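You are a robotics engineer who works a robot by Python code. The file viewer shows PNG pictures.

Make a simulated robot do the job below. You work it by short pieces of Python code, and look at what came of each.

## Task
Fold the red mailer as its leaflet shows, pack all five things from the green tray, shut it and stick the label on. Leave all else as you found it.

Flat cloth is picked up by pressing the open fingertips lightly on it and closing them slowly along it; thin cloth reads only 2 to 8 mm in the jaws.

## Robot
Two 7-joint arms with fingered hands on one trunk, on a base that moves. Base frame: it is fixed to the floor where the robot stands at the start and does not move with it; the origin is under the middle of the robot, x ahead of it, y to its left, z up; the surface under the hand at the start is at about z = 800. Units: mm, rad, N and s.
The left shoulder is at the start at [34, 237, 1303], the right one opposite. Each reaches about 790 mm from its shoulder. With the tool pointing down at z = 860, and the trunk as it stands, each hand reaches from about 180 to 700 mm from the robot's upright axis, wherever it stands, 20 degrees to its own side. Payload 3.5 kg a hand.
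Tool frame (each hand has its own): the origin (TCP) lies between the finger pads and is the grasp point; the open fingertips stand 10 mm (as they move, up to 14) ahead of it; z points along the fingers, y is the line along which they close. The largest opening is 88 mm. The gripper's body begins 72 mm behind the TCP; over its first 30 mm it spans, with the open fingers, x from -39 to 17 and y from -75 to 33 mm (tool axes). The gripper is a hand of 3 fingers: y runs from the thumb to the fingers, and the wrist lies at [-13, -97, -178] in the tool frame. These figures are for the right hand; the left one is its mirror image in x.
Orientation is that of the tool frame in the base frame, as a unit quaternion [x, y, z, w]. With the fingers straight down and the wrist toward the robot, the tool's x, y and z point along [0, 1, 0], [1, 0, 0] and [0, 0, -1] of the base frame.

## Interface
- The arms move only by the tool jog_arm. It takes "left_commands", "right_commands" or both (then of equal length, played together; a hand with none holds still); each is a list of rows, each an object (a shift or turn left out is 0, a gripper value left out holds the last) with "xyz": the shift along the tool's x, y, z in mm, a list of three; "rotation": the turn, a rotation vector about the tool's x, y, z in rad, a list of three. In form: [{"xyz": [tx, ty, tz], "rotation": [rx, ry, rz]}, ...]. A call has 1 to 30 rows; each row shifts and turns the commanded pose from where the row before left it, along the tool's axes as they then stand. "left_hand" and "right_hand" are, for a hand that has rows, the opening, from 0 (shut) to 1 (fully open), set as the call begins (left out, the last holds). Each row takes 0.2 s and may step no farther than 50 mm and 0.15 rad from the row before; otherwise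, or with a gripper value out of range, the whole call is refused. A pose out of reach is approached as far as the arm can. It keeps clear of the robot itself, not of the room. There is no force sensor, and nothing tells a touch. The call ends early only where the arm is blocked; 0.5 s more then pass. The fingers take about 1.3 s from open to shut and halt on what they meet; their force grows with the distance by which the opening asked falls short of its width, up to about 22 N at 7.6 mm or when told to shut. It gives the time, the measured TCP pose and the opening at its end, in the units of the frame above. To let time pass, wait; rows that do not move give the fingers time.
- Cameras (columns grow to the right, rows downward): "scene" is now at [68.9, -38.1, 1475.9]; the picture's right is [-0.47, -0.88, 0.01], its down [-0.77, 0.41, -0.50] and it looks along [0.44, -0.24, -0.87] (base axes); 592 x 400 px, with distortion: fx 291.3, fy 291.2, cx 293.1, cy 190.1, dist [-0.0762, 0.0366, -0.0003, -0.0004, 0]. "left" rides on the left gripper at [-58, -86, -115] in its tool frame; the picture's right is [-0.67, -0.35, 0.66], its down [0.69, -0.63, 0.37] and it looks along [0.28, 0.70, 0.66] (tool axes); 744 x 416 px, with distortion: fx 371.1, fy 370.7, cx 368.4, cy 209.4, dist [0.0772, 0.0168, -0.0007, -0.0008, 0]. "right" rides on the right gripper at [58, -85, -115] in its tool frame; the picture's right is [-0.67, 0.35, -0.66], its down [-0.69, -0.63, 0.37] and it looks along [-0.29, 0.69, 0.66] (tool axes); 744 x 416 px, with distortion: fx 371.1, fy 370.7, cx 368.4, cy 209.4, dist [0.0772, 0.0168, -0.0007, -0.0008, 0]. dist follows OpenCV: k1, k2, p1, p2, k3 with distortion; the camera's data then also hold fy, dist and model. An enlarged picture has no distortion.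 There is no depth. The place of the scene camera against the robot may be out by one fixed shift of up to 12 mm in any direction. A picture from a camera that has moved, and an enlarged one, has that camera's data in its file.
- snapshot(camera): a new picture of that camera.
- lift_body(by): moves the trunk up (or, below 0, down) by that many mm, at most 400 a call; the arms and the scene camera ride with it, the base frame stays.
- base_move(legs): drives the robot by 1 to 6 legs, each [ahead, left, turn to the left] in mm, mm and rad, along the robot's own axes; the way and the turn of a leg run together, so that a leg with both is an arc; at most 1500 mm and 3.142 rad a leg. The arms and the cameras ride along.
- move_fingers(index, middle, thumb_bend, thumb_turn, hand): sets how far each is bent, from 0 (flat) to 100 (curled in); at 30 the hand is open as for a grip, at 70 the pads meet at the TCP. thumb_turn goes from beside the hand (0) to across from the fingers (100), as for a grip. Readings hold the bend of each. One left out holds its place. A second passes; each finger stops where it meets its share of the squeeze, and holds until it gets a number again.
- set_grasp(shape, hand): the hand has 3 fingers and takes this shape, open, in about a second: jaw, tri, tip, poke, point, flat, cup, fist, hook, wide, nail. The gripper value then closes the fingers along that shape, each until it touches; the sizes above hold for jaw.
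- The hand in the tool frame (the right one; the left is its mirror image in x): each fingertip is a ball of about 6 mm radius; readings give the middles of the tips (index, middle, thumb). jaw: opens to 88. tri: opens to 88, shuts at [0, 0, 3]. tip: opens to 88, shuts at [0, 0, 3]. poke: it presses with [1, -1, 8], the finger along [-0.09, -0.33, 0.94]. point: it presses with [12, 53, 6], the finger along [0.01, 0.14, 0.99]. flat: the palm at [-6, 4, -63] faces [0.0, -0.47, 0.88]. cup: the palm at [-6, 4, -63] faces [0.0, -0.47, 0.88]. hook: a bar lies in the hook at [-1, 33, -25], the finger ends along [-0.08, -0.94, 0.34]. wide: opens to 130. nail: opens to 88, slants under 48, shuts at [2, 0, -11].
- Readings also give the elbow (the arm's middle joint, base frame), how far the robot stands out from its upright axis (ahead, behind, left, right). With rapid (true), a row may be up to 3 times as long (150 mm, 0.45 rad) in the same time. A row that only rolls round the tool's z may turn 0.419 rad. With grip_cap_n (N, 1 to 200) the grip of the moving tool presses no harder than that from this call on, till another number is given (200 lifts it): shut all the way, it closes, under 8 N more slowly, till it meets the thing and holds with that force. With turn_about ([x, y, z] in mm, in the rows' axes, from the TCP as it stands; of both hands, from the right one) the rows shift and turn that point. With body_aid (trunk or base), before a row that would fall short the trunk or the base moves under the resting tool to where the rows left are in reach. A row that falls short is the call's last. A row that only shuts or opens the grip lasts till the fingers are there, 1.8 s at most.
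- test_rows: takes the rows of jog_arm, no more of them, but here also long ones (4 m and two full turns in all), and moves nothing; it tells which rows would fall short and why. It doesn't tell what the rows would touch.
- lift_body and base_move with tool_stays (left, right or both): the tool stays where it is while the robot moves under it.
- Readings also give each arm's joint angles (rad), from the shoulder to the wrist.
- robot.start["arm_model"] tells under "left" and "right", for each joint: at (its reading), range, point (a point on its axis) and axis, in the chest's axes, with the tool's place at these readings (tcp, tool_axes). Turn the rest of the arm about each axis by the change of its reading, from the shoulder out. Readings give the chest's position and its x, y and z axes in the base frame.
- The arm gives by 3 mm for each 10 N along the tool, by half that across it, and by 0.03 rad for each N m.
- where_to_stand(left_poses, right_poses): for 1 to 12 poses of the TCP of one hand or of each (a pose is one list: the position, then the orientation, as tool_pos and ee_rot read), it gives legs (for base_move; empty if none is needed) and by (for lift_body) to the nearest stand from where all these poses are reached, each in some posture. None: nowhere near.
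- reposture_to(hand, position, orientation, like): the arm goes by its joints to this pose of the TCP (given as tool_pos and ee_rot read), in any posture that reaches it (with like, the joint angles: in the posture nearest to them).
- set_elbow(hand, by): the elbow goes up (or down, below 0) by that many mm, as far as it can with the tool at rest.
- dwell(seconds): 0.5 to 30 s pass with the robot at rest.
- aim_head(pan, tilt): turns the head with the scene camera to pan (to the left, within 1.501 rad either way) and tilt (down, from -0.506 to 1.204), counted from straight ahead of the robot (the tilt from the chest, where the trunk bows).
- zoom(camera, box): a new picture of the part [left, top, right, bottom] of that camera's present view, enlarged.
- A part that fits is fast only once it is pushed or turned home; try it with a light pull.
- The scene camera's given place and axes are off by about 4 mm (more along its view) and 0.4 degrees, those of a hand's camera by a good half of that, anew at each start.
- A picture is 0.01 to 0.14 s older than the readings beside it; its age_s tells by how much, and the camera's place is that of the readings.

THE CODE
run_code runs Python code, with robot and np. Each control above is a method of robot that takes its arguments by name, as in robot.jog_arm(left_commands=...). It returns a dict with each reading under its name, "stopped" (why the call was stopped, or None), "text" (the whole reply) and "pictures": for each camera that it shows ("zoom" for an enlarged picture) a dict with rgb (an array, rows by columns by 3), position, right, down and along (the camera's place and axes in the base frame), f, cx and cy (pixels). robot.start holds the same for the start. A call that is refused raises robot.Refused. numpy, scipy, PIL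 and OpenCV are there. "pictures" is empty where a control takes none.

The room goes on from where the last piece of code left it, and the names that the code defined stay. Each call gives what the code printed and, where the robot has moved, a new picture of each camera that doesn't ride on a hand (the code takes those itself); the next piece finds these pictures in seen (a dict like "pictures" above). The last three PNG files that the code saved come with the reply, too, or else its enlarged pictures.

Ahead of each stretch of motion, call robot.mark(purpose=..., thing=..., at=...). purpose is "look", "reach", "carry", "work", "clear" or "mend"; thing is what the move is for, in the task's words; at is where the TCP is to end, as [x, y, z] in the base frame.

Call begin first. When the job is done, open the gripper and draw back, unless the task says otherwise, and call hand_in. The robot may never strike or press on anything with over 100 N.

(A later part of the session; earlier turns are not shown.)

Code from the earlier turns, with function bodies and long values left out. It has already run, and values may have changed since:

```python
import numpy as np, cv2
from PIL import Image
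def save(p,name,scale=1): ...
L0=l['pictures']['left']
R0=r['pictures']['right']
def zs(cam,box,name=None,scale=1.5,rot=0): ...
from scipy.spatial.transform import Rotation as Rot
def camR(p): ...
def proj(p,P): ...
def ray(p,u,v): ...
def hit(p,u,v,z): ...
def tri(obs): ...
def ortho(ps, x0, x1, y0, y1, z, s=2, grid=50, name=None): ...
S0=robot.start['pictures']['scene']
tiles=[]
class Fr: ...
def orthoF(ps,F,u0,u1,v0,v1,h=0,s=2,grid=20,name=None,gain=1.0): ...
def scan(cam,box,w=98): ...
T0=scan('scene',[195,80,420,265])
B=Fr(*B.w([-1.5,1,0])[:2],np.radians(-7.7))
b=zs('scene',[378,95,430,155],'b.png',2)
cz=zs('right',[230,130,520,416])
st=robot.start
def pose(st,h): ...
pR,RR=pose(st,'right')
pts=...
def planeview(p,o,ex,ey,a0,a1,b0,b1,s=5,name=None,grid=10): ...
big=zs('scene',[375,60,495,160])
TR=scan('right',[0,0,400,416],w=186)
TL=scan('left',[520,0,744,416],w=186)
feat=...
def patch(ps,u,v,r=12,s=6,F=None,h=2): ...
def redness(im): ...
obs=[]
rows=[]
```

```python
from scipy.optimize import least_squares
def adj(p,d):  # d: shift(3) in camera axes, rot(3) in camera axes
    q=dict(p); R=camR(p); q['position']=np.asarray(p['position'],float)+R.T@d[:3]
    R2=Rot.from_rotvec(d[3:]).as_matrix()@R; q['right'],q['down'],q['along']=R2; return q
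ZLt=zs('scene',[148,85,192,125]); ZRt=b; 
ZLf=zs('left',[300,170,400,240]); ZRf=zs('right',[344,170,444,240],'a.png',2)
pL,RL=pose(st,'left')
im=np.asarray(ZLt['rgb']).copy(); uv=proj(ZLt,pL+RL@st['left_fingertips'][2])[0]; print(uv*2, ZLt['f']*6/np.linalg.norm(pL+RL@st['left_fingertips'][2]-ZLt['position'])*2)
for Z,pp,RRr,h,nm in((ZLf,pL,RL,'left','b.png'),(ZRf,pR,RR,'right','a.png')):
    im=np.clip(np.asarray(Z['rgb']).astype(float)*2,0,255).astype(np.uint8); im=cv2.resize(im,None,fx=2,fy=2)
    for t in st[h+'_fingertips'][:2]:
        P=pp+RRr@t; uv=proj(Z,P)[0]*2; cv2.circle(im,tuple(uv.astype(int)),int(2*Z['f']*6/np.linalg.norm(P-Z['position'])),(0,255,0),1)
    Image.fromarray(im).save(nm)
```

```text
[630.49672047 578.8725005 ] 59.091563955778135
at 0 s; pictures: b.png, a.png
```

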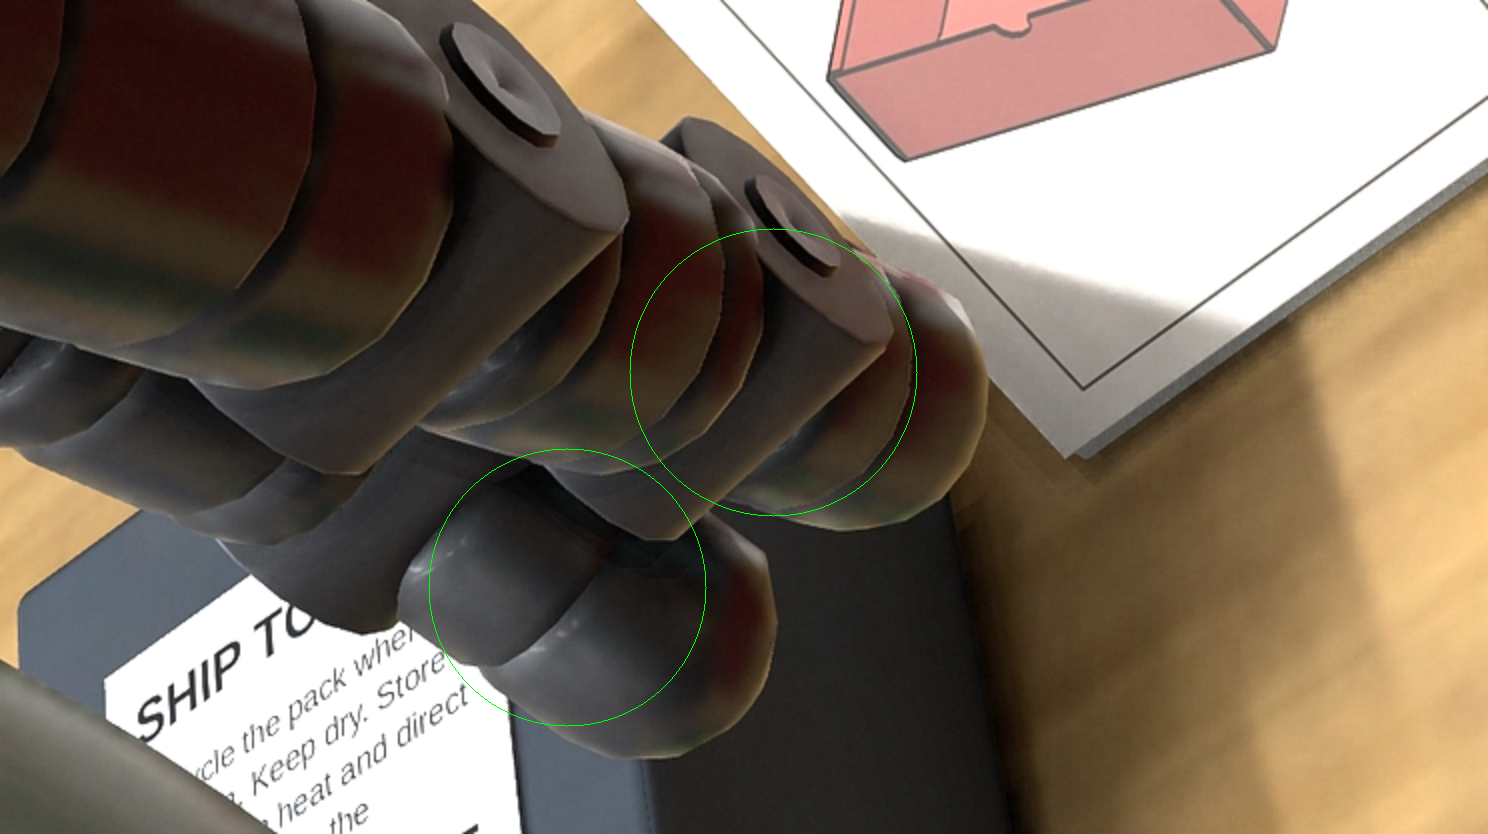

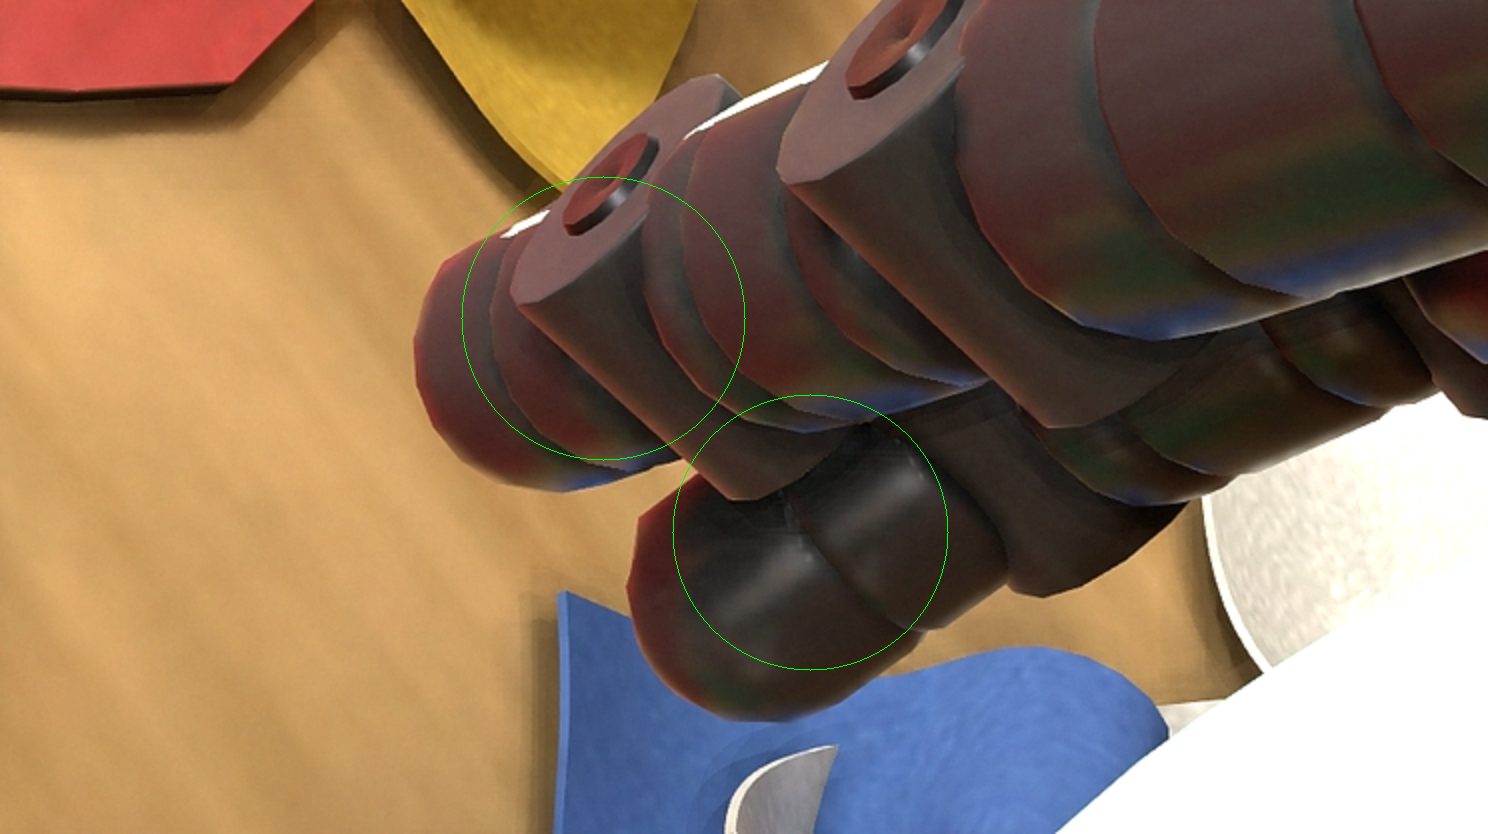

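```python
good=[o for o in obs if o[5]>0.8 and not o[0].startswith('slot')]
tipobs=[(ZLt,pL+RL@(np.array(st['left_fingertips'][2])+[0,-1,2.3]),(612/2,615/2)),
        (ZRt,pR+RR@(np.array(st['right_fingertips'][0])+[0,1,2.3]),(298/2,322/2)),
        (ZRt,pR+RR@(np.array(st['right_fingertips'][2])+[0,-1,2.3]),(695/2,697/2))]
def res(x):
    ds,dl,dr,z=x[:6],x[6:12],x[12:18],x[18]
    r=[]
    for k,u,v,du,dv,mx in good:
        hp,d=(R0,dr) if v<0 else (L0,dl)
        us=proj(S0,B.w([u,v,2]))[0]; uh=proj(hp,B.w([u+du,v+dv,2]))[0]
        r+=list((hit(adj(S0,ds),*us,z)-hit(adj(hp,d),*uh,z))[:2]/0.4)
    for Z,P,uv in tipobs:
        r+=list((proj(adj(Z,ds),P)[0]-uv)*np.linalg.norm(P-Z['position'])/Z['f']/1.0)
    for hp,d,pp,RRr in((L0,dl,pL,RL),(R0,dr,pR,RR)):
        P=pp+RRr@[0,50,3]; r+=list((proj(adj(hp,d),P)[0]-proj(hp,P)[0])*0.5/0.7)
    r+=list(ds[:3]/6)+list(ds[3:]/0.005)+list(dl[:3]/1.5)+list(dl[3:]/0.005)+list(dr[:3]/1.5)+list(dr[3:]/0.005)+[(z-802)/10]
    return np.array(r)
s=least_squares(res,np.r_[np.zeros(18),802.],x_scale=np.r_[[1,1,1,.002,.002,.002]*3,1])
np.set_printoptions(precision=3,suppress=True,linewidth=160)
print(s.x.round(4)); print(s.fun.round(1)); print(np.sqrt(np.diag(np.linalg.inv(s.jac.T@s.jac))))
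DS,DL,DR=s.x[:6],s.x[6:12],s.x[12:18]
for P in ([0,0,2],[0,200,2],[0,-200,2],[300,0,2]):
    us=proj(S0,B.w(P))[0]; print(P,B.l(hit(adj(S0,DS),*us,s.x[18])))
```

```text
[  2.631  -2.993  -1.159   0.001  -0.002   0.005  -0.188   0.138  -0.831  -0.001  -0.002   0.002  -0.183  -0.204   0.846   0.001  -0.002  -0.001 800.019]
[ 0.1  0.2 -0.3 -0.3  0.4  0.4 -0.  -0.3  0.2  0.1  0.1 -0.2  0.1 -0.1 -0.4 -0.1 -0.1  0.2  0.1  0.   0.3  0.4 -0.2 -1.2  0.1  0.4 -0.1  0.1 -0.1  0.1  0.4
 -0.5 -0.2  0.3 -0.3  1.  -0.1  0.1 -0.6 -0.2 -0.3  0.4 -0.1 -0.1  0.6  0.1 -0.3 -0.2 -0.2]
[2.126 1.649 1.314 0.003 0.003 0.002 0.881 0.802 1.232 0.003 0.003 0.002 0.851 0.854 1.195 0.003 0.003 0.003 1.937]
[0, 0, 2] [ 1.998 -5.235  0.019]
[0, 200, 2] [  0.926 195.986   0.019]
[0, -200, 2] [   3.072 -206.84     0.019]
[300, 0, 2] [303.012  -3.901   0.019]
at 0 s; pictures: none, as the robot has not moved
```

```python
CAL={'scene':DS,'left':DL,'right':DR}
def fix(p,cam): return adj(p,CAL[cam])
_zs=zs
def zs(cam,box,name=None,scale=1.5,rot=0): return fix(_zs(cam,box,name,scale,rot),cam)
_scan=scan
def scan(cam,box,w=98): return [fix(p,cam) for p in _scan(cam,box,w)]
def snap(cam,name=None,scale=1.5,gain=1.3):
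    p=robot.snapshot(camera=cam)['pictures'][cam]
    if name:
        im=np.clip(np.asarray(p['rgb'])*gain,0,255).astype(np.uint8); Image.fromarray(cv2.resize(im,None,fx=scale,fy=scale,interpolation=cv2.INTER_CUBIC)).save(name)
    return fix(p,cam)
ZT=798.
TB=Fr(0,0,np.radians(-13),ZT)
zb=zs('scene',[350,170,592,330])
for nm,uv in {'corner':(345,290),'back':(710,190),'backtop':(835,97),'tablecorner':(688,157),'legfoot':(165,480)}.items():
    print(nm,[TB.l(hit(zb,uv[0]/2,uv[1]/2,z)).round(0)[:2] for z in (0,450,700,798,900)])
TA=[fix(p,'scene') for p in tiles]
o=orthoF([fix(S0,'scene')]+TA,TB,250,950,-700,520,h=0,s=1.25,grid=50,name='a.png',gain=1.3)
TT=scan('scene',[75,95,170,280])
o=orthoF(TT,TB,330,880,200,460,h=3,s=2.5,grid=20,name='b.png',gain=1.3)
```

```text
corner [array([ 473., -895.]), array([ 353., -630.]), array([ 286., -483.]), array([ 259., -425.]), array([ 232., -365.])]
back [array([  479., -1394.]), array([ 356., -977.]), array([ 289., -746.]), array([ 262., -655.]), array([ 234., -560.])]
backtop [array([  554., -1631.]), array([  409., -1142.]), array([ 328., -870.]), array([ 297., -764.]), array([ 264., -653.])]
tablecorner [array([  526., -1395.]), array([ 389., -978.]), array([ 313., -746.]), array([ 284., -655.]), array([ 253., -561.])]
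legfoot [array([ 322., -598.]), array([ 247., -423.]), array([ 206., -326.]), array([ 190., -288.]), array([ 173., -249.])]
at 0 s; pictures: a.png, b.png
```

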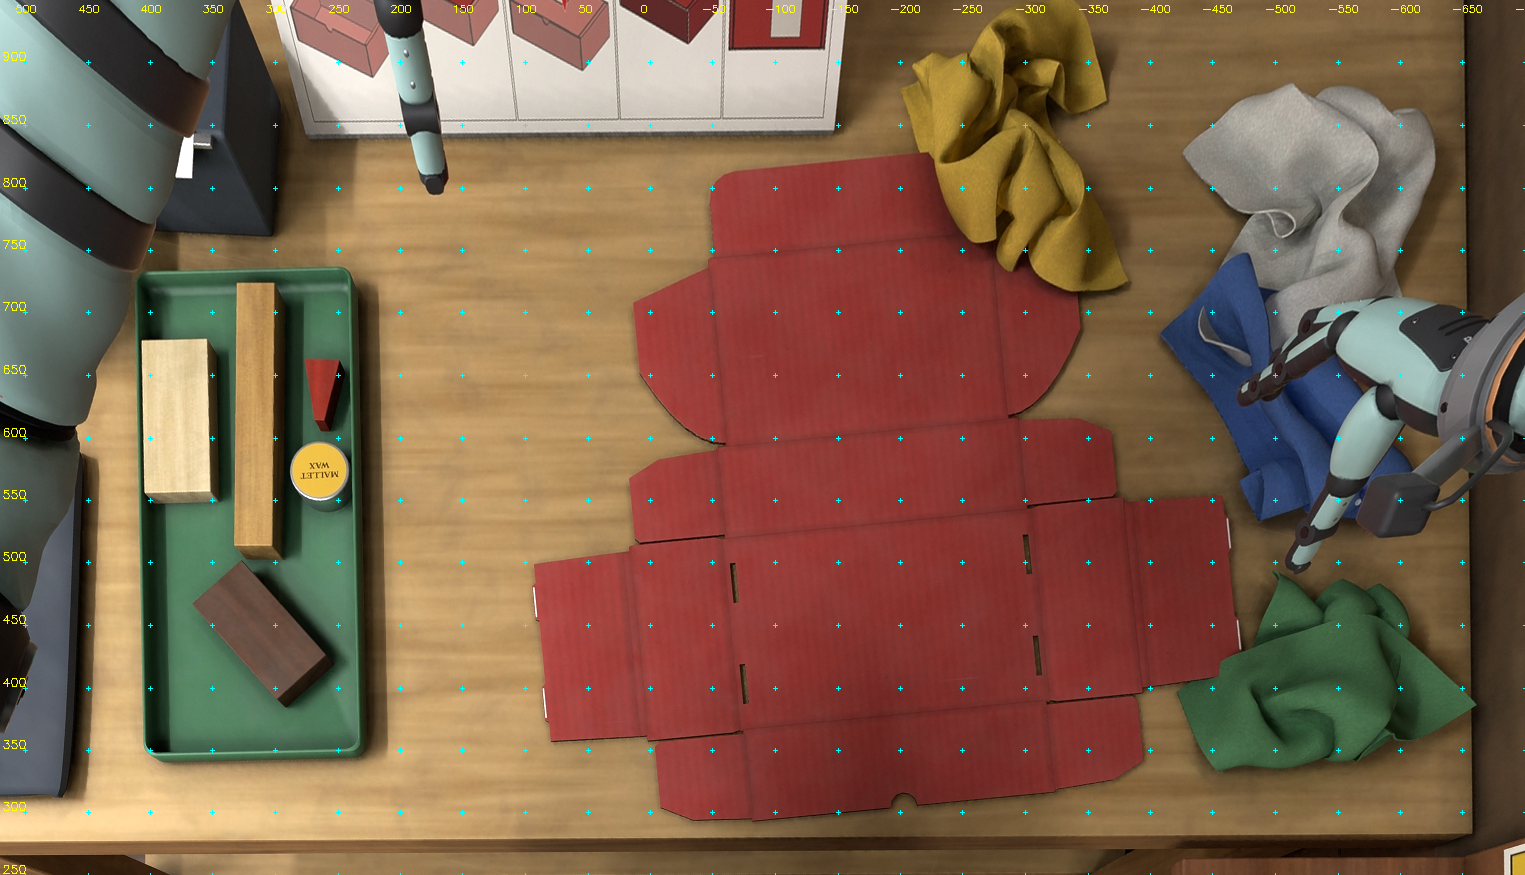

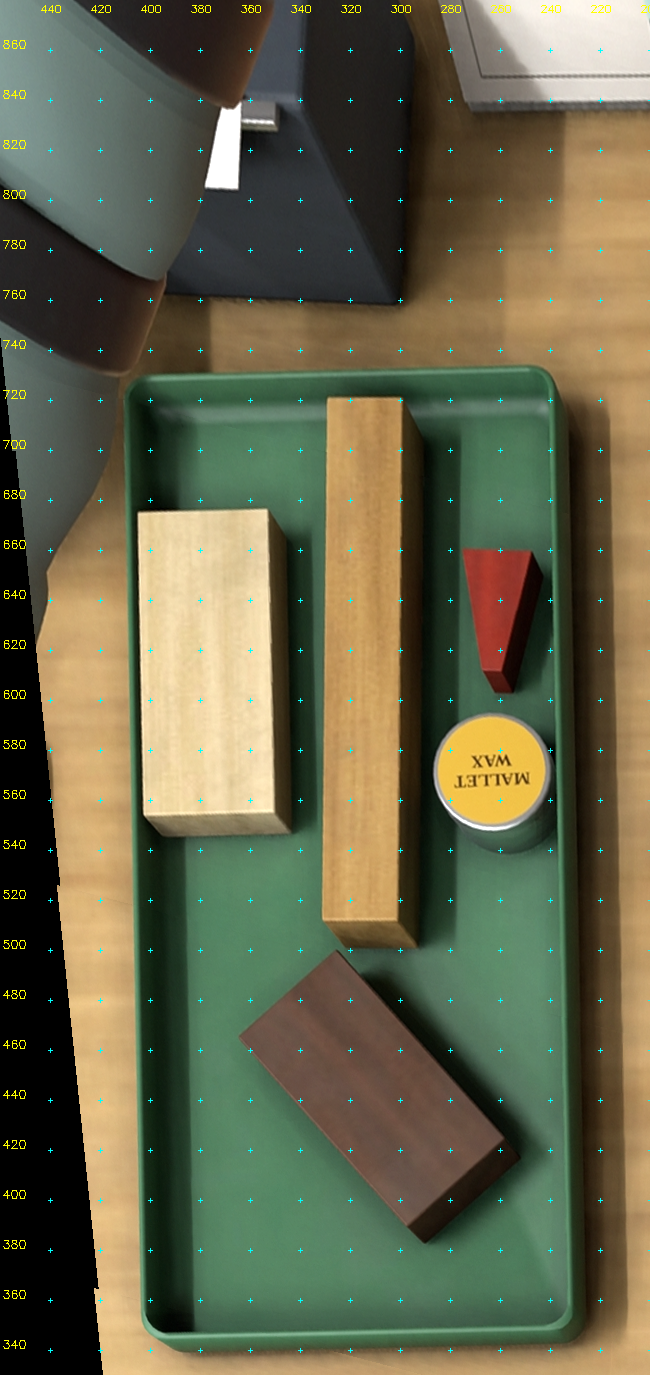

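```python
lib=r'''
import numpy as np, cv2
from scipy.spatial.transform import Rotation as Rot, Slerp
from scipy.optimize import least_squares
from PIL import Image
rad=np.radians
def unit(v): v=np.asarray(v,float); return v/np.linalg.norm(v)
def mkR(z,y):
    z=unit(z); y=np.asarray(y,float); y=unit(y-z*(y@z)); return np.c_[np.cross(y,z),y,z]
def rot(ax,deg): return Rot.from_rotvec(unit(ax)*rad(deg)).as_matrix()
X_,Y_,Z_=np.eye(3)
RD=mkR([0,0,-1],[1,0,0])
def down(yaw=0,tilt=0,roll=0):
    # yaw: heading of tool y (deg, left +); tilt: z swings toward tool y; roll: about tool y
    return rot(Z_,yaw)@RD@rot(X_,-tilt)@rot(Y_,roll)
AM=robot.start['arm_model']
def fk(h,q,full=False):
    m=AM[h]; R=np.eye(3); t=np.zeros(3); pts=[]; axs=[]
    for i in range(7):
        p=np.array(m['point'][i]); a=unit(m['axis'][i])
        pts.append(R@p+t); axs.append(R@a)
        Ri=Rot.from_rotvec(a*(q[i]-m['at'][i])).as_matrix()
        t=t+R@(p-Ri@p); R=R@Ri
    P=R@np.array(m['tcp'])+t; Q=R@np.array(m['tool_axes']).T
    return (P,Q,np.array(pts),np.array(axs)) if full else (P,Q)
def chest(s): return np.array(s['chest position'],float), np.array(s['chest axes'],float).T
def ik(h,P,R,ch,q0,iters=60,mid=0.0):
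    cp,cR=ch; Pc=cR.T@(P-cp); Rc=cR.T@R; q=np.array(q0,float); rg=np.array(AM[h]['range']); lo=rg[:,0]+0.03; hi=rg[:,1]-0.03
    lo[5]=-2.15; hi[5]=2.15
    for it in range(iters):
        p,Q,pts,axs=fk(h,q,True)
        e=np.r_[(Pc-p)/300,Rot.from_matrix(Rc@Q.T).as_rotvec()]
        if np.linalg.norm(e)<2e-4 and (mid==0 or it>25): break
        J=np.r_[np.cross(axs,p-pts).T/300,axs.T]
        free=np.ones(7,bool)
        for _ in range(3):
            Jf=J*free; Ji=Jf.T@np.linalg.inv(Jf@Jf.T+1e-3*np.eye(6)); dq=Ji@e
            if mid and it<25: dq+=free*((np.eye(7)-Ji@Jf)@(-mid*((q-(lo+hi)/2)/(hi-lo)*2)**3))
            bad=((q<=lo)&(dq<0))|((q>=hi)&(dq>0))
            if not bad.any(): break
            free&=~bad
        n=np.abs(dq).max(); dq*=min(1,0.3/max(n,1e-9)); q=np.clip(q+dq,lo,hi)
    p,Q,pts,axs=fk(h,q,True)
    return q,np.linalg.norm(Pc-p),np.degrees(np.linalg.norm(Rot.from_matrix(Rc@Q.T).as_rotvec())),pts@cR.T+cp
def interp(a,b,t):
    d=Rot.from_matrix(a[1].T@b[1]).as_rotvec()
    return (a[0]+(b[0]-a[0])*t, a[1]@Rot.from_rotvec(d*t).as_matrix())
def dist(a,b): return np.linalg.norm(b[0]-a[0]), np.linalg.norm(Rot.from_matrix(a[1].T@b[1]).as_rotvec())
def dense(start,wps,v=35,w=0.13):
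    out=[]; a=start
    for wp in wps:
        b=(np.asarray(wp[0],float),wp[1]); vv=wp[2] if len(wp)>2 else v
        d,r=dist(a,b); n=max(1,int(np.ceil(max(d/vv,r/w)-1e-6)))
        out+=[interp(a,b,(i+1)/n) for i in range(n)]; a=b
    return out
def smooth(start,wps,v=35,w=0.13,n=None,k=0.35):
    # flowing path: corners rounded, even pace, eased end
    P=[start]+[(np.asarray(a[0],float),a[1]) for a in wps]; fine=[P[0]]
    for i in range(1,len(P)):
        if i<len(P)-1:
            a=interp(P[i],P[i-1],k); b=interp(P[i],P[i+1],k); s=fine[-1]
            fine+=[interp(s,a,t) for t in np.linspace(0,1,11)[1:]]
            fine+=[interp(interp(a,P[i],t),interp(P[i],b,t),t) for t in np.linspace(0,1,11)[1:]]
        else:
            s=fine[-1]; fine+=[interp(s,P[i],t) for t in np.linspace(0,1,11)[1:]]
    c=np.r_[0,np.cumsum([max(dist(a,b)[0]/v,dist(a,b)[1]/w)+1e-9 for a,b in zip(fine,fine[1:])])]
    if n is None: n=max(2,int(np.ceil(c[-1]+1)))
    sp=np.ones(n); 
    if n>3: sp[0]=0.6; sp[-1]=0.45
    s=np.cumsum(sp)/sp.sum()*c[-1]; out=[]
    for x in s:
        j=min(np.searchsorted(c,x-1e-9),len(c)-1); j=max(j,1)
        out.append(interp(fine[j-1],fine[j],np.clip((x-c[j-1])/(c[j]-c[j-1]),0,1)))
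    return out
def rows(start,ps):
    out=[]; a=start
    for b in ps:
        out.append({'xyz':[float(x) for x in a[1].T@(b[0]-a[0])],'rotation':[float(x) for x in Rot.from_matrix(a[1].T@b[1]).as_rotvec()]}); a=b
    return out
def meas(s,h): return (np.array(s[h+'_tool_pos'],float),Rot.from_quat(s[h+'_ee_rot']).as_matrix())
'''
open('lib.py','w').write(lib); exec(lib)
ST=robot.start
CMD={h:meas(ST,h) for h in('left','right')}
for h in('left','right'):
    p,Q,pts,axs=fk(h,ST[h+'_joint angles'],True); cp,cR=chest(ST)
    print(h,cp+cR@p, ST[h+'_tool_pos']); print((pts@cR.T+cp).round(0))
    print('upper',np.linalg.norm(pts[3]-pts[1]),'fore',np.linalg.norm(pts[5]-pts[3]))
AX=unit([0,0.62,0.785]); PN=unit([0,-0.785,0.62])
def byaxis(a,n):
    # tool R from the hand's long axis a and palm normal n
    a=unit(a); n=unit(np.asarray(n,float)-a*(a@np.asarray(n,float)))
    return np.c_[np.cross(a,n),a,n]@np.c_[np.cross(AX,PN),AX,PN].T
BT=Fr(*TB.w([400,-100,0])[:2],TB.a,ZT)
cands={'scoop':([125,-200,6],byaxis([0,np.cos(rad(40)),-np.sin(rad(40))],[0,0,1]),[10,53,6]),
'under':([130,-105,6],byaxis([0,np.cos(rad(35)),-np.sin(rad(35))],[0,0,1]),[10,53,6]),
'b120':([55,-105,52],byaxis([0.2,1,-0.5],[-1,0,1]),[10,53,6]),
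'side':([0,-283,6],byaxis([0,np.cos(rad(45)),-np.sin(rad(45))],[0,0,1]),[10,53,6]),
'front':([-140,-50,-10],down(45,30),[0,-50,1]),
'roll+':([0,-110,25],down(90,0),[0,6,3]),
'roll-':([0,-110,25],down(-90,-20),[0,-6,3]),
}
rng=np.random.default_rng(0)
for dz in (0,-100):
  cp,cR=chest(ST); Rz=rot(Z_,-13); ch=(Rz@cp+[0,0,dz],Rz@cR)
  for k,(P,R,tip) in cands.items():
    Rw=BT.R@R; Pw=BT.w(P)-Rw@tip; sols=[]
    for t in range(8):
        rg=np.array(AM['right']['range']); q0=np.array(ST['right_joint angles']) if t==0 else rng.uniform(rg[:,0],rg[:,1])*0.7
        q,e,r,pts=ik('right',Pw,Rw,ch,q0,mid=0.3)
        if e<2 and r<1: sols.append((q,TB.l(pts[3])))
    print(dz,k,len(sols)); 
    for q,el in sols[:3]: print('    ',q.round(2),el.round(0))
```

```text
left [ 541.08   -23.843 1106.677] [542.1, -25.9, 1104.1]
[[  17.  173. 1294.]
 [  35.  238. 1304.]
 [ 113.  236. 1258.]
 [ 304.  211. 1168.]
 [ 365.  141. 1194.]
 [ 444.  -11. 1284.]
 [ 477.  -11. 1241.]]
upper 302.44675566850896 fore 287.3443624357737
right [ 337.794 -454.69   992.659] [340.3, -457.2, 990.5]
[[  17. -173. 1294.]
 [   9. -240. 1296.]
 [   6. -328. 1314.]
 [  21. -538. 1342.]
 [  99. -534. 1285.]
 [ 241. -467. 1171.]
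 [ 274. -467. 1127.]]
upper 302.4744897552239 fore 287.33683983480904
0 scoop 0
0 under 0
0 b120 5
     [ 0.3   0.54 -0.19  1.    2.26 -1.6   0.93] [ 132. -383.  254.]
     [ 0.3   0.51 -0.13  1.    2.22 -1.64  0.96] [ 131. -377.  250.]
     [ 0.3   0.52 -0.15  1.    2.23 -1.62  0.95] [ 132. -379.  251.]
0 side 7
     [ 0.38  0.81 -0.34  0.74  2.32 -1.81  1.61] [ 145. -443.  308.]
     [ 0.37  0.78 -0.24  0.74  2.26 -1.86  1.64] [ 144. -438.  302.]
     [ 0.99  0.41  2.34  0.75 -0.4  -2.15  1.05] [ 268. -341.  343.]
0 front 5
     [-0.14  0.72 -0.8   1.81 -0.09 -0.01  0.48] [  -9. -423.  257.]
     [-0.31  0.48 -0.5   1.8  -1.79  0.36  1.76] [ -62. -365.  232.]
     [-0.13  0.73 -0.82  1.81 -1.13 -0.01  1.53] [  -7. -424.  258.]
0 roll+ 5
     [ 0.48  0.78 -0.79  1.38  1.91 -1.21 -1.  ] [ 167. -425.  305.]
     [ 0.38  0.66 -0.56  1.37  1.8  -1.4  -0.95] [ 150. -404.  276.]
     [ 1.36  0.77 -2.37  1.38 -2.63 -0.55 -2.27] [ 302. -373.  464.]
0 roll- 6
     [ 0.26 -0.37  0.32  1.56 -0.07 -1.95  1.97] [ 105. -135.  225.]
     [ 0.26 -0.37  0.32  1.56 -0.07 -1.95  1.97] [ 105. -135.  225.]
     [ 0.43  0.53 -0.72  1.57  2.83  2.15 -1.6 ] [ 163. -364.  259.]
-100 scoop 6
     [ 0.76  0.67 -0.31  0.54  2.31 -1.97  1.87] [ 243. -391.  249.]
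     [ 0.76  0.68 -0.34  0.54  2.34 -1.96  1.86] [ 243. -392.  250.]
     [ 1.15  0.81 -2.12  0.55 -2.47 -1.62  1.37] [ 278. -395.  320.]
-100 under 6
     [ 0.69  0.62 -0.43  0.79  2.35 -1.74  1.94] [ 232. -379.  223.]
     [ 0.69  0.6  -0.4   0.79  2.32 -1.76  1.95] [ 231. -376.  221.]
     [ 0.79  0.75 -0.88  0.8  -1.36  1.54 -2.27] [ 242. -398.  254.]
-100 b120 7
     [ 0.25  0.78 -0.28  1.41  2.37 -1.45  1.18] [ 112. -441.  189.]
     [ 0.25  0.77 -0.27  1.41  2.36 -1.46  1.18] [ 112. -439.  188.]
     [ 0.24  0.74 -0.24  1.41  2.34 -1.5   1.21] [ 111. -434.  183.]
-100 side 7
     [ 0.33  1.15 -0.53  1.19  2.6  -1.67  1.79] [ 112. -503.  277.]
     [ 0.31  1.13 -0.48  1.19  2.57 -1.7   1.81] [ 110. -501.  271.]
     [ 0.36  1.18 -0.62  1.19  2.64 -1.62  1.75] [ 115. -506.  286.]
-100 front 5
     [-0.11  0.91 -0.78  2.19  0.03 -0.31  0.66] [   1. -466.  196.]
     [-0.23  0.79 -0.63  2.19  0.53 -0.35  0.08] [ -32. -441.  175.]
     [-0.03  0.98 -0.89  2.2  -0.28 -0.34  1.04] [  24. -478.  209.]
-100 roll+ 6
     [ 0.6   1.01 -0.85  1.67  2.03 -1.22 -0.77] [ 178. -467.  267.]
     [ 1.62  0.96 -2.41  1.67 -2.82 -0.51 -2.06] [ 289. -397.  451.]
     [ 0.69  1.07 -1.    1.68  2.08 -1.1  -0.83] [ 189. -472.  291.]
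-100 roll- 2
     [ 1.21  0.94 -1.63  1.85  1.7  -1.66 -2.95] [ 276. -414.  362.]
     [ 1.21  0.94 -1.63  1.85  1.7  -1.66 -2.95] [ 276. -414.  362.]
at 0 s; pictures: none, as the robot has not moved
```

```python
def show(s,keys=('tool_pos','width','fingertips','joint angles','elbow'),hs=('left','right')):
    print('stopped:',s['stopped'],'t',s['time_s'])
    for h in hs: print(' ',h,{k:s.get(h+'_'+k) for k in keys})
robot.mark(purpose='reach',thing='red mailer',at=[522,-147,1004])
s=robot.base_move(legs=[[0,0,-0.226]]); print(s['stopped'],s['robot x, y, heading'])
s=robot.lift_body(by=-100); print(s['stopped'])
s=robot.aim_head(pan=-0.12,tilt=1.0); print(s['text'])
ST=s
```

```text
None [-1.9, -2.7, -0.227]
None
time_s: 4.4
left_tool_pos: [521.6, -146.3, 1004.4]
left_ee_rot: [0.782, 0.623, -0.002, -0.001]
left_width: 87.7
left_shape: jaw
left_bend: [30.0, 30.0, 30.0, 97.0]
left_fingertips: [[-5.2, 49.0, 1.8], [8.8, 50.6, 3.1], [-0.5, -49.7, 1.0]]
left_joint angles: [0.942, -0.253, -0.197, 1.539, 0.506, -2.225, 1.241]
left_elbow: [283.7, 58.6, 1006.5]
right_tool_pos: [227.4, -520.8, 889.9]
right_ee_rot: [0.782, 0.623, 0.0, -0.001]
right_width: 87.5
right_shape: jaw
right_bend: [30.0, 30.0, 30.0, 97.0]
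right_fingertips: [[5.3, 48.8, 2.4], [-8.5, 49.8, 3.1], [-0.6, -50.3, 0.9]]
right_joint angles: [-0.75, 1.658, 0.248, 2.119, 0.972, -0.548, 0.998]
right_elbow: [-111.7, -527.1, 1228.3]
trunk travel left (down, up): [-268.0, 187.0]
robot x, y, heading: [-1.9, -2.8, -0.227]
stands out: [606.0, 259.0, 315.0, 604.0]
chest position: [0.3, -2.5, 1191.3]
chest axes: [[0.9701, -0.2231, -0.0957], [0.2244, 0.9745, 0.0021], [0.0928, -0.0235, 0.9954]]
head pan, tilt: [-0.12, 1.0]
at 4 s; pictures: scene
```

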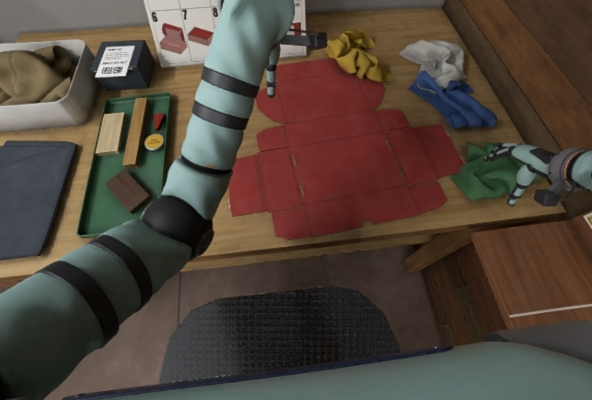

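```python
CMD={h:meas(ST,h) for h in('left','right')}
# blank model (box frame)
K=1.005
def panels():
    P={}
    P['base']=[(-76.3,-122.5),(-76.3,122.5),(76.3,122.5),(76.3,-122.5)]
    P['front']=[(-76.3,-120),(-149.3,-120),(-149.3,120),(-76.3,120)]
    P['back']=[(76.3,-120),(149.2,-120),(149.2,120),(76.3,120)]
    P['lid']=[(149.2,-111.5),(299,-111.5),(299,111.5),(149.2,111.5)]
    P['flap']=[(299,-107),(346,-107),(360,-101),(366,-87),(366,87),(360,101),(346,107),(299,107)]
    for s,n in((1,'L'),(-1,'R')):
        for t,m in((1,'B'),(-1,'F')):
            P['ear'+m+n]=[(t*u,s*v) for u,v in[(79.5,120),(79.5,188),(83,191.7),(131.5,191.7),(144,166.5),(147,120)]]
        P['out'+n]=[(u,s*v) for u,v in[(-78,122.5),(-78,196.5),(78,196.5),(78,122.5)]]
        P['top'+n]=[(u,s*v) for u,v in[(-74,196.5),(-74,202.5),(74,202.5),(74,196.5)]]
        P['in'+n]=[(u,s*v) for u,v in[(-74,202.5),(-71,273.6),(-55.5,273.6),(-53.5,276.6),(-27,276.6),(-25,273.6),(25,273.6),(27,276.6),(53.5,276.6),(55.5,273.6),(71,273.6),(74,202.5)]]
        P['wing'+n]=[(u,s*v) for u,v in[(151,111.5),(153,122),(159,134),(170,147),(190,162),(214,175.5),(270,175.5),(292,111.5)]]
    return {k:np.c_[np.array(v,float)*K,np.zeros(len(v))] for k,v in P.items()}
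PAN=panels()
HG={'front':('base',(-76.3,0),(0,1)),'back':('base',(76.3,0),(0,-1)),'lid':('back',(149.2,0),(0,-1)),'flap':('lid',(299,0),(0,-1))}
for s_,n in((1,'L'),(-1,'R')):
    HG['earB'+n]=('back',(0,s_*120),(s_,0)); HG['earF'+n]=('front',(0,s_*120),(s_,0))
    HG['out'+n]=('base',(0,s_*122.5),(s_,0)); HG['top'+n]=('out'+n,(0,s_*196.5),(s_,0)); HG['in'+n]=('top'+n,(0,s_*202.5),(s_,0)); HG['wing'+n]=('lid',(0,s_*111.5),(s_,0))
def ptf(k,A):
    if k=='base': return np.eye(3),np.array([0,0,1.])
    par,p,ax=HG[k]; R,t=ptf(par,A); p=np.array([p[0]*K,p[1]*K,0]); Ri=rot([ax[0],ax[1],0],A.get(k,0))
    return R@Ri, t+R@(p-Ri@p)
def ppt(k,A,P): R,t=ptf(k,A); return np.asarray(P,float)@R.T+t
def overlay(p,F,A,name=None,scale=2,gain=1.5,keys=None,extra=None):
    im=np.clip(np.asarray(p['rgb']).astype(float)*gain,0,255).astype(np.uint8); im=cv2.resize(im,None,fx=scale,fy=scale,interpolation=cv2.INTER_CUBIC)
    for k,P in PAN.items():
        if keys is not None and k not in keys: continue
        Q=F.w(ppt(k,A,P+[0,0,1])); 
        for a,b in zip(Q,np.roll(Q,-1,0)):
            uv=(proj(p,np.linspace(a,b,8))+0.5)*scale-0.5
            if (np.abs(uv)>6000).any(): continue
            cv2.polylines(im,[(uv*16).astype(np.int32)],False,(0,255,255),1,cv2.LINE_AA,4)
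    if extra is not None:
        for P in extra:
            uv=(proj(p,P)[0]+0.5)*scale-0.5; cv2.circle(im,tuple(uv.astype(int)),max(2,int(scale*p['f']*6/np.linalg.norm(P-p['position']))),(0,255,0),1)
    if name: Image.fromarray(im).save(name)
    return im
B=Fr(*B.w([2,-5.3,0])[:2],np.radians(-7.7+0.3),ZT); A={}
def tipsW(s,h): p,R=meas(s,h); return np.array(s[h+'_fingertips'])@R.T+p
z=zs('scene',[215,50,490,250]); overlay(z,B,A,'a.png',2.5,extra=tipsW(ST,'left'))
z=zs('scene',[85,30,175,100],'b.png',2)
z=zs('scene',[470,130,592,215]); overlay(z,B,A,'c.png',2,extra=tipsW(ST,'right'))
```

```text
at 4 s; pictures: a.png, b.png, c.png
```

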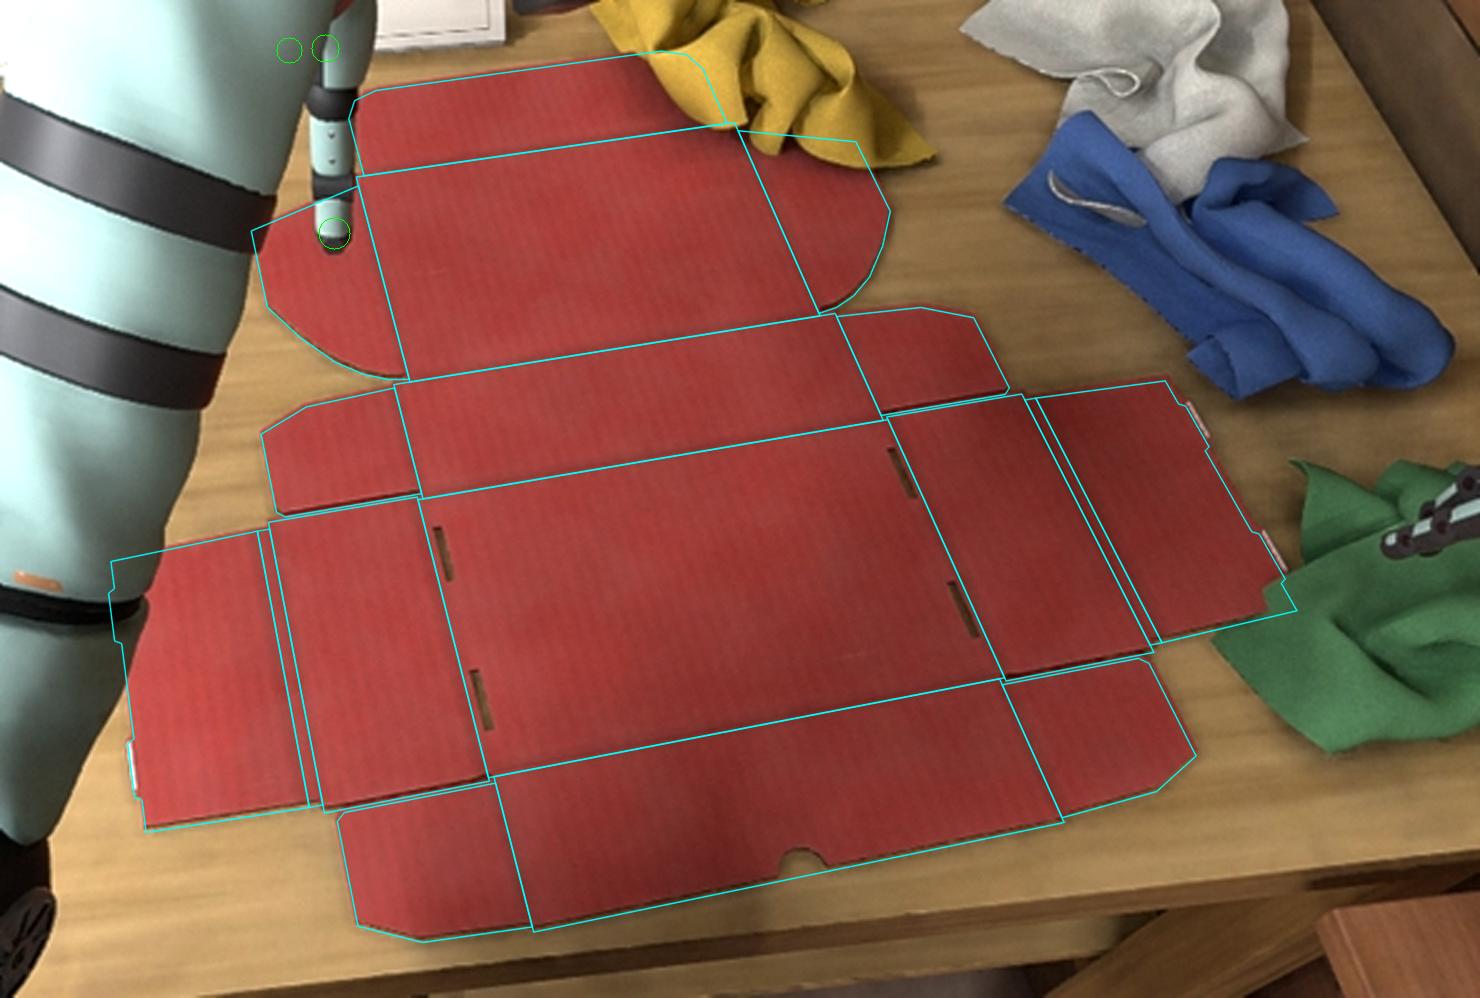

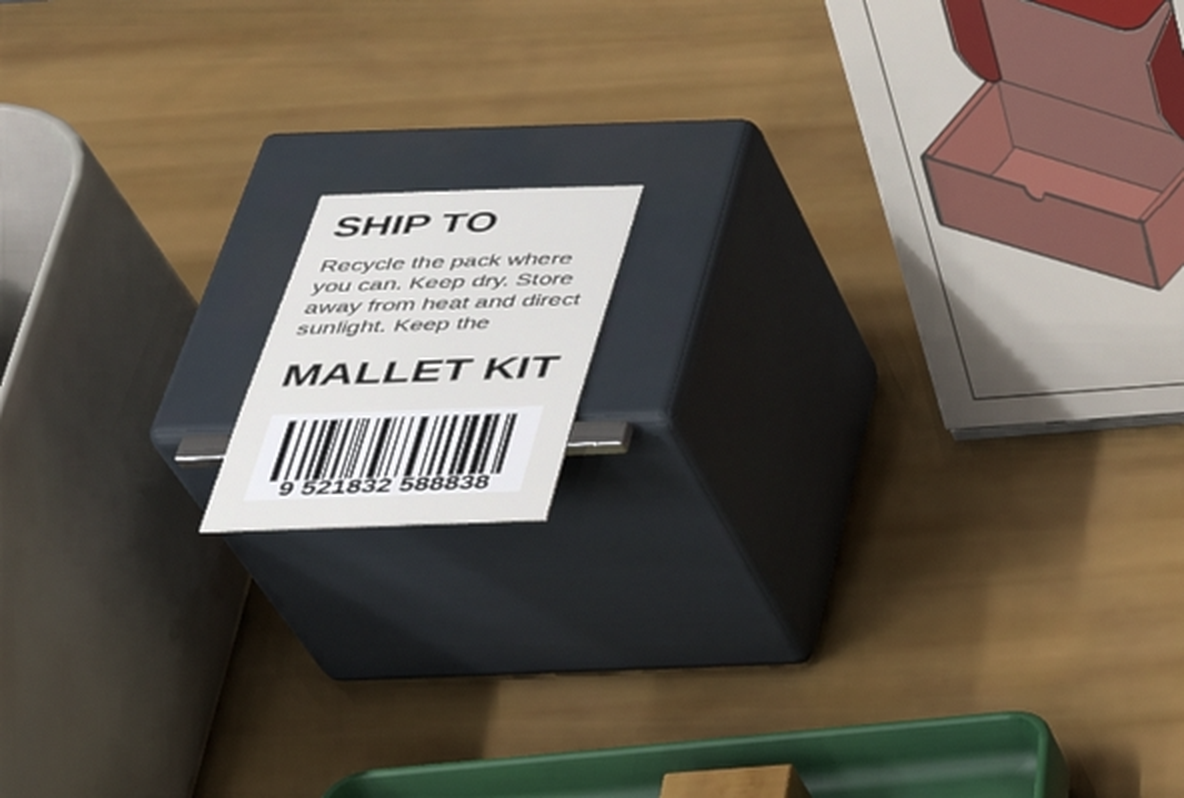

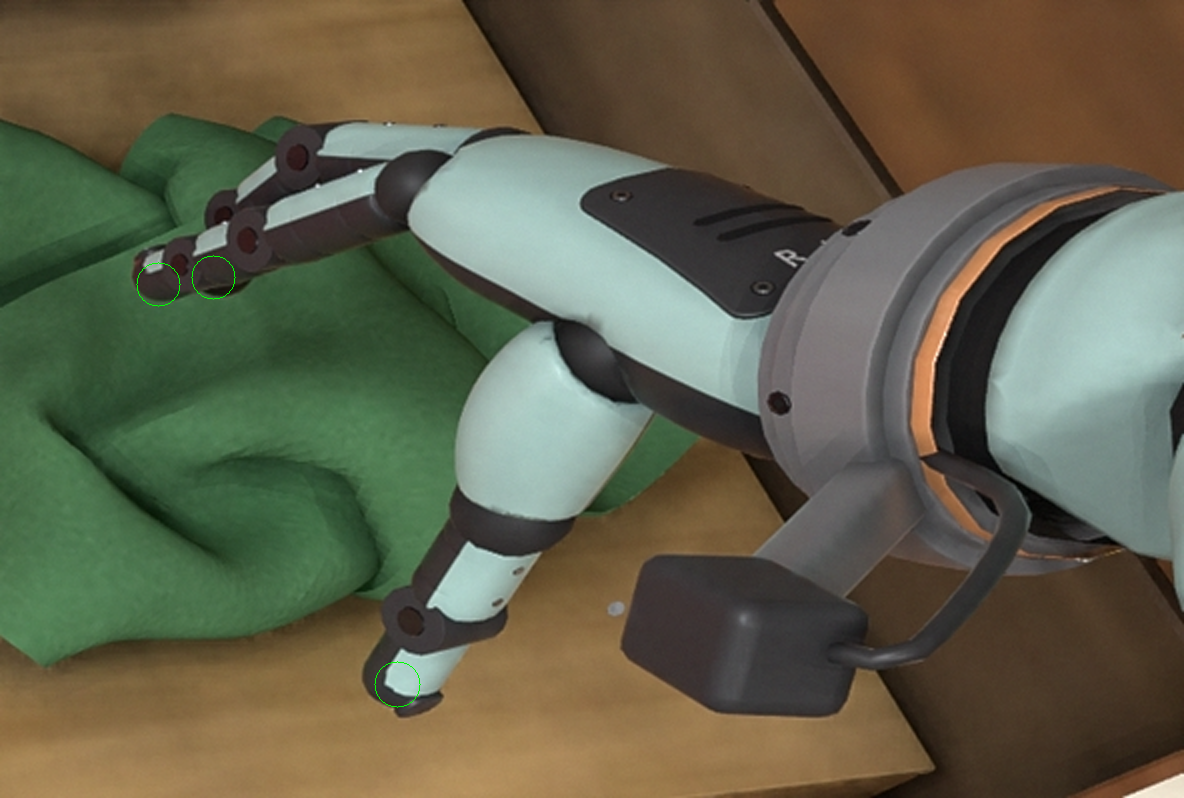

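```python
def play(left=None,right=None,lh=None,rh=None,test=False,quiet=False,**kw):
    global ST
    n=max(len(left or []),len(right or []))
    L=(list(left)+[left[-1]]*(n-len(left))) if left else None
    R=(list(right)+[right[-1]]*(n-len(right))) if right else None
    cur=dict(CMD)
    for i in range(0,n,30):
        a={}
        if L: a['left_commands']=rows(cur['left'],L[i:i+30])
        if R: a['right_commands']=rows(cur['right'],R[i:i+30])
        if test:
            if i==0:
                s=robot.test_rows(**a); print(s['text'])
            continue
        if lh is not None and i==0: a['left_hand']=lh
        if rh is not None and i==0: a['right_hand']=rh
        s=robot.jog_arm(**a,**kw); ST=s
        if L: cur['left']=L[i:i+30][-1]
        if R: cur['right']=R[i:i+30][-1]
        CMD.update(cur)
        if s['stopped']:
            print('STOPPED',s['stopped']); print(s['text'])
            break
    if not test and not quiet: rep()
    return s
def rep():
    for h in('left','right'):
        m=meas(ST,h); c=CMD[h]
        print(h,'B',B.l(m[0]).round(1),'err',((m[0]-c[0])@B.R).round(1),'rot',(np.degrees(Rot.from_matrix(m[1]@c[1].T).as_rotvec())@B.R).round(1),'w',ST[h+'_width'],'bend',ST[h+'_bend'])
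        print('    tips',B.l(tipsW(ST,h)).round(1).tolist(),'tool',ST[h+'_fingertips'],'\n    q',ST[h+'_joint angles'],'elb',TB.l(ST[h+'_elbow']).round(0))
def PB(P,R,tip=(0,0,0),F=None):
    F=F or B; Rw=F.R@R; return (F.w(P)-Rw@np.asarray(tip,float),Rw)
def mark(p,t,pose): robot.mark(purpose=p,thing=t,at=[float(round(x,1)) for x in pose[0]])
Lh=PB([-10,30,28],down(-55))
pl=smooth(CMD['left'],[PB([0,40,110],down(-48)),Lh])
play(left=pl,test=True)
q=np.array(ST['left_joint angles'])
for p_ in pl[::2]+[pl[-1]]:
    q,e,r,pts=ik('left',*p_,chest(ST),q); print(q.round(2),round(e,1),TB.l(pts[3]).round(0))
```

```text
every row is in reach
left fingertips at the last pose, as now bent (base frame): [[412.0, -300.0, 825.0], [425.0, -294.0, 824.0], [371.0, -210.0, 826.0]]
[ 0.9  -0.32 -0.18  1.55  0.43 -2.15  1.11] 0.0 [244. 107. 201.]
[ 0.8  -0.3  -0.33  1.57  0.51 -2.02  0.95] 0.0 [228. 115. 182.]
[ 0.75 -0.26 -0.46  1.54  0.59 -1.86  0.79] 0.0 [220. 123. 171.]
[ 0.72 -0.21 -0.6   1.44  0.64 -1.62  0.6 ] 0.0 [216. 137. 162.]
[ 0.7  -0.18 -0.67  1.32  0.63 -1.42  0.49] 0.1 [214. 147. 157.]
[ 0.7  -0.18 -0.67  1.32  0.63 -1.42  0.49] 0.1 [214. 147. 157.]
at 4 s; pictures: scene
```

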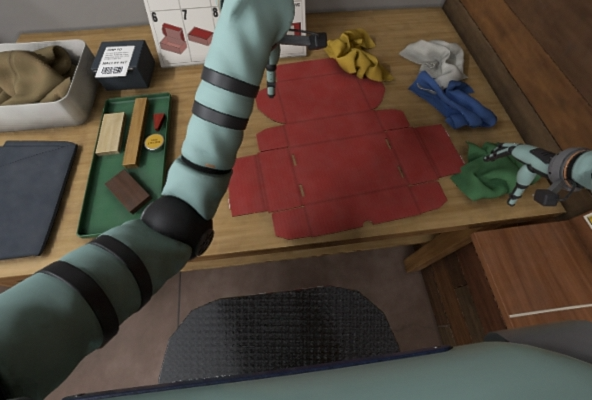

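```python
mark('reach','red mailer',Lh)
s=play(left=pl,lh=0.6)
```

```text
left B [-10.1  30.7  27.6] err [-0.1  0.7 -0.4] rot [ 0.6 -0.2  0.1] w 54.4 bend [46.0, 46.0, 45.0, 99.0]
    tips [[4.5, 1.6, 23.9], [16.1, 9.8, 24.9], [-28.8, 57.9, 24.1]] tool [[-4.8, 32.2, 3.5], [9.4, 32.2, 2.6], [0.2, -33.0, 3.7]] 
    q [0.951, 0.052, -1.033, 1.354, 0.843, -1.281, 0.808] elb [278. 190. 198.]
right B [-140.9 -255.7   91.7] err [-0.1 -0.  -0.2] rot [0. 0. 0.] w 87.5 bend [30.0, 30.0, 30.0, 97.0]
    tips [[-91.8, -255.2, 89.2], [-92.1, -269.0, 88.5], [-191.0, -251.5, 90.9]] tool [[5.3, 48.8, 2.4], [-8.5, 49.8, 3.1], [-0.6, -50.3, 0.9]] 
    q [-0.752, 1.66, 0.25, 2.119, 0.974, -0.548, 0.998] elb [  10. -539.  430.]
at 7 s; pictures: scene
```

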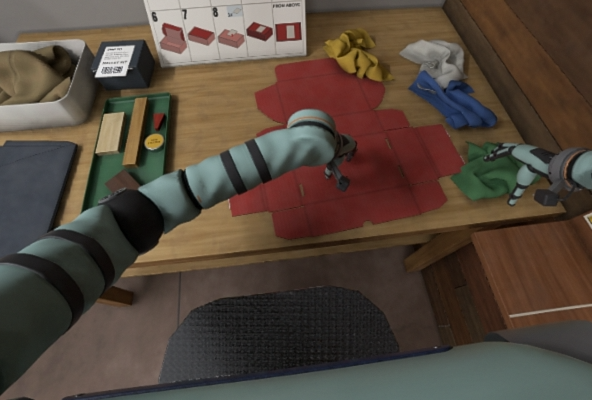

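```python
Lh=PB([-10,30,10],down(-55)); mark('reach','red mailer',Lh)
s=play(left=dense(CMD['left'],[PB([-10,30,18],down(-55))+(10,),Lh+(4,)]))
p=snap('left','a.png')
```

```text
left B [-7.8 30.1 14.9] err [2.2 0.1 4.9] rot [ 0.1 -0.3  0.3] w 53.5 bend [46.0, 46.0, 45.0, 99.0]
    tips [[6.9, 1.0, 11.4], [18.5, 9.2, 12.4], [-26.6, 57.1, 11.2]] tool [[-4.8, 32.2, 3.5], [9.4, 32.2, 2.6], [0.2, -33.0, 3.7]] 
    q [0.937, 0.044, -1.045, 1.314, 0.813, -1.225, 0.784] elb [278. 187. 194.]
right B [-141.2 -255.9   92.1] err [-0.5 -0.2  0.2] rot [0. 0. 0.] w 87.5 bend [30.0, 30.0, 30.0, 97.0]
    tips [[-92.2, -255.3, 89.6], [-92.5, -269.1, 88.9], [-191.4, -251.7, 91.3]] tool [[5.3, 48.8, 2.4], [-8.5, 49.8, 3.1], [-0.6, -50.3, 0.9]] 
    q [-0.749, 1.662, 0.244, 2.117, 0.972, -0.546, 0.998] elb [  10. -539.  430.]
at 8 s; pictures: scene, a.png
```

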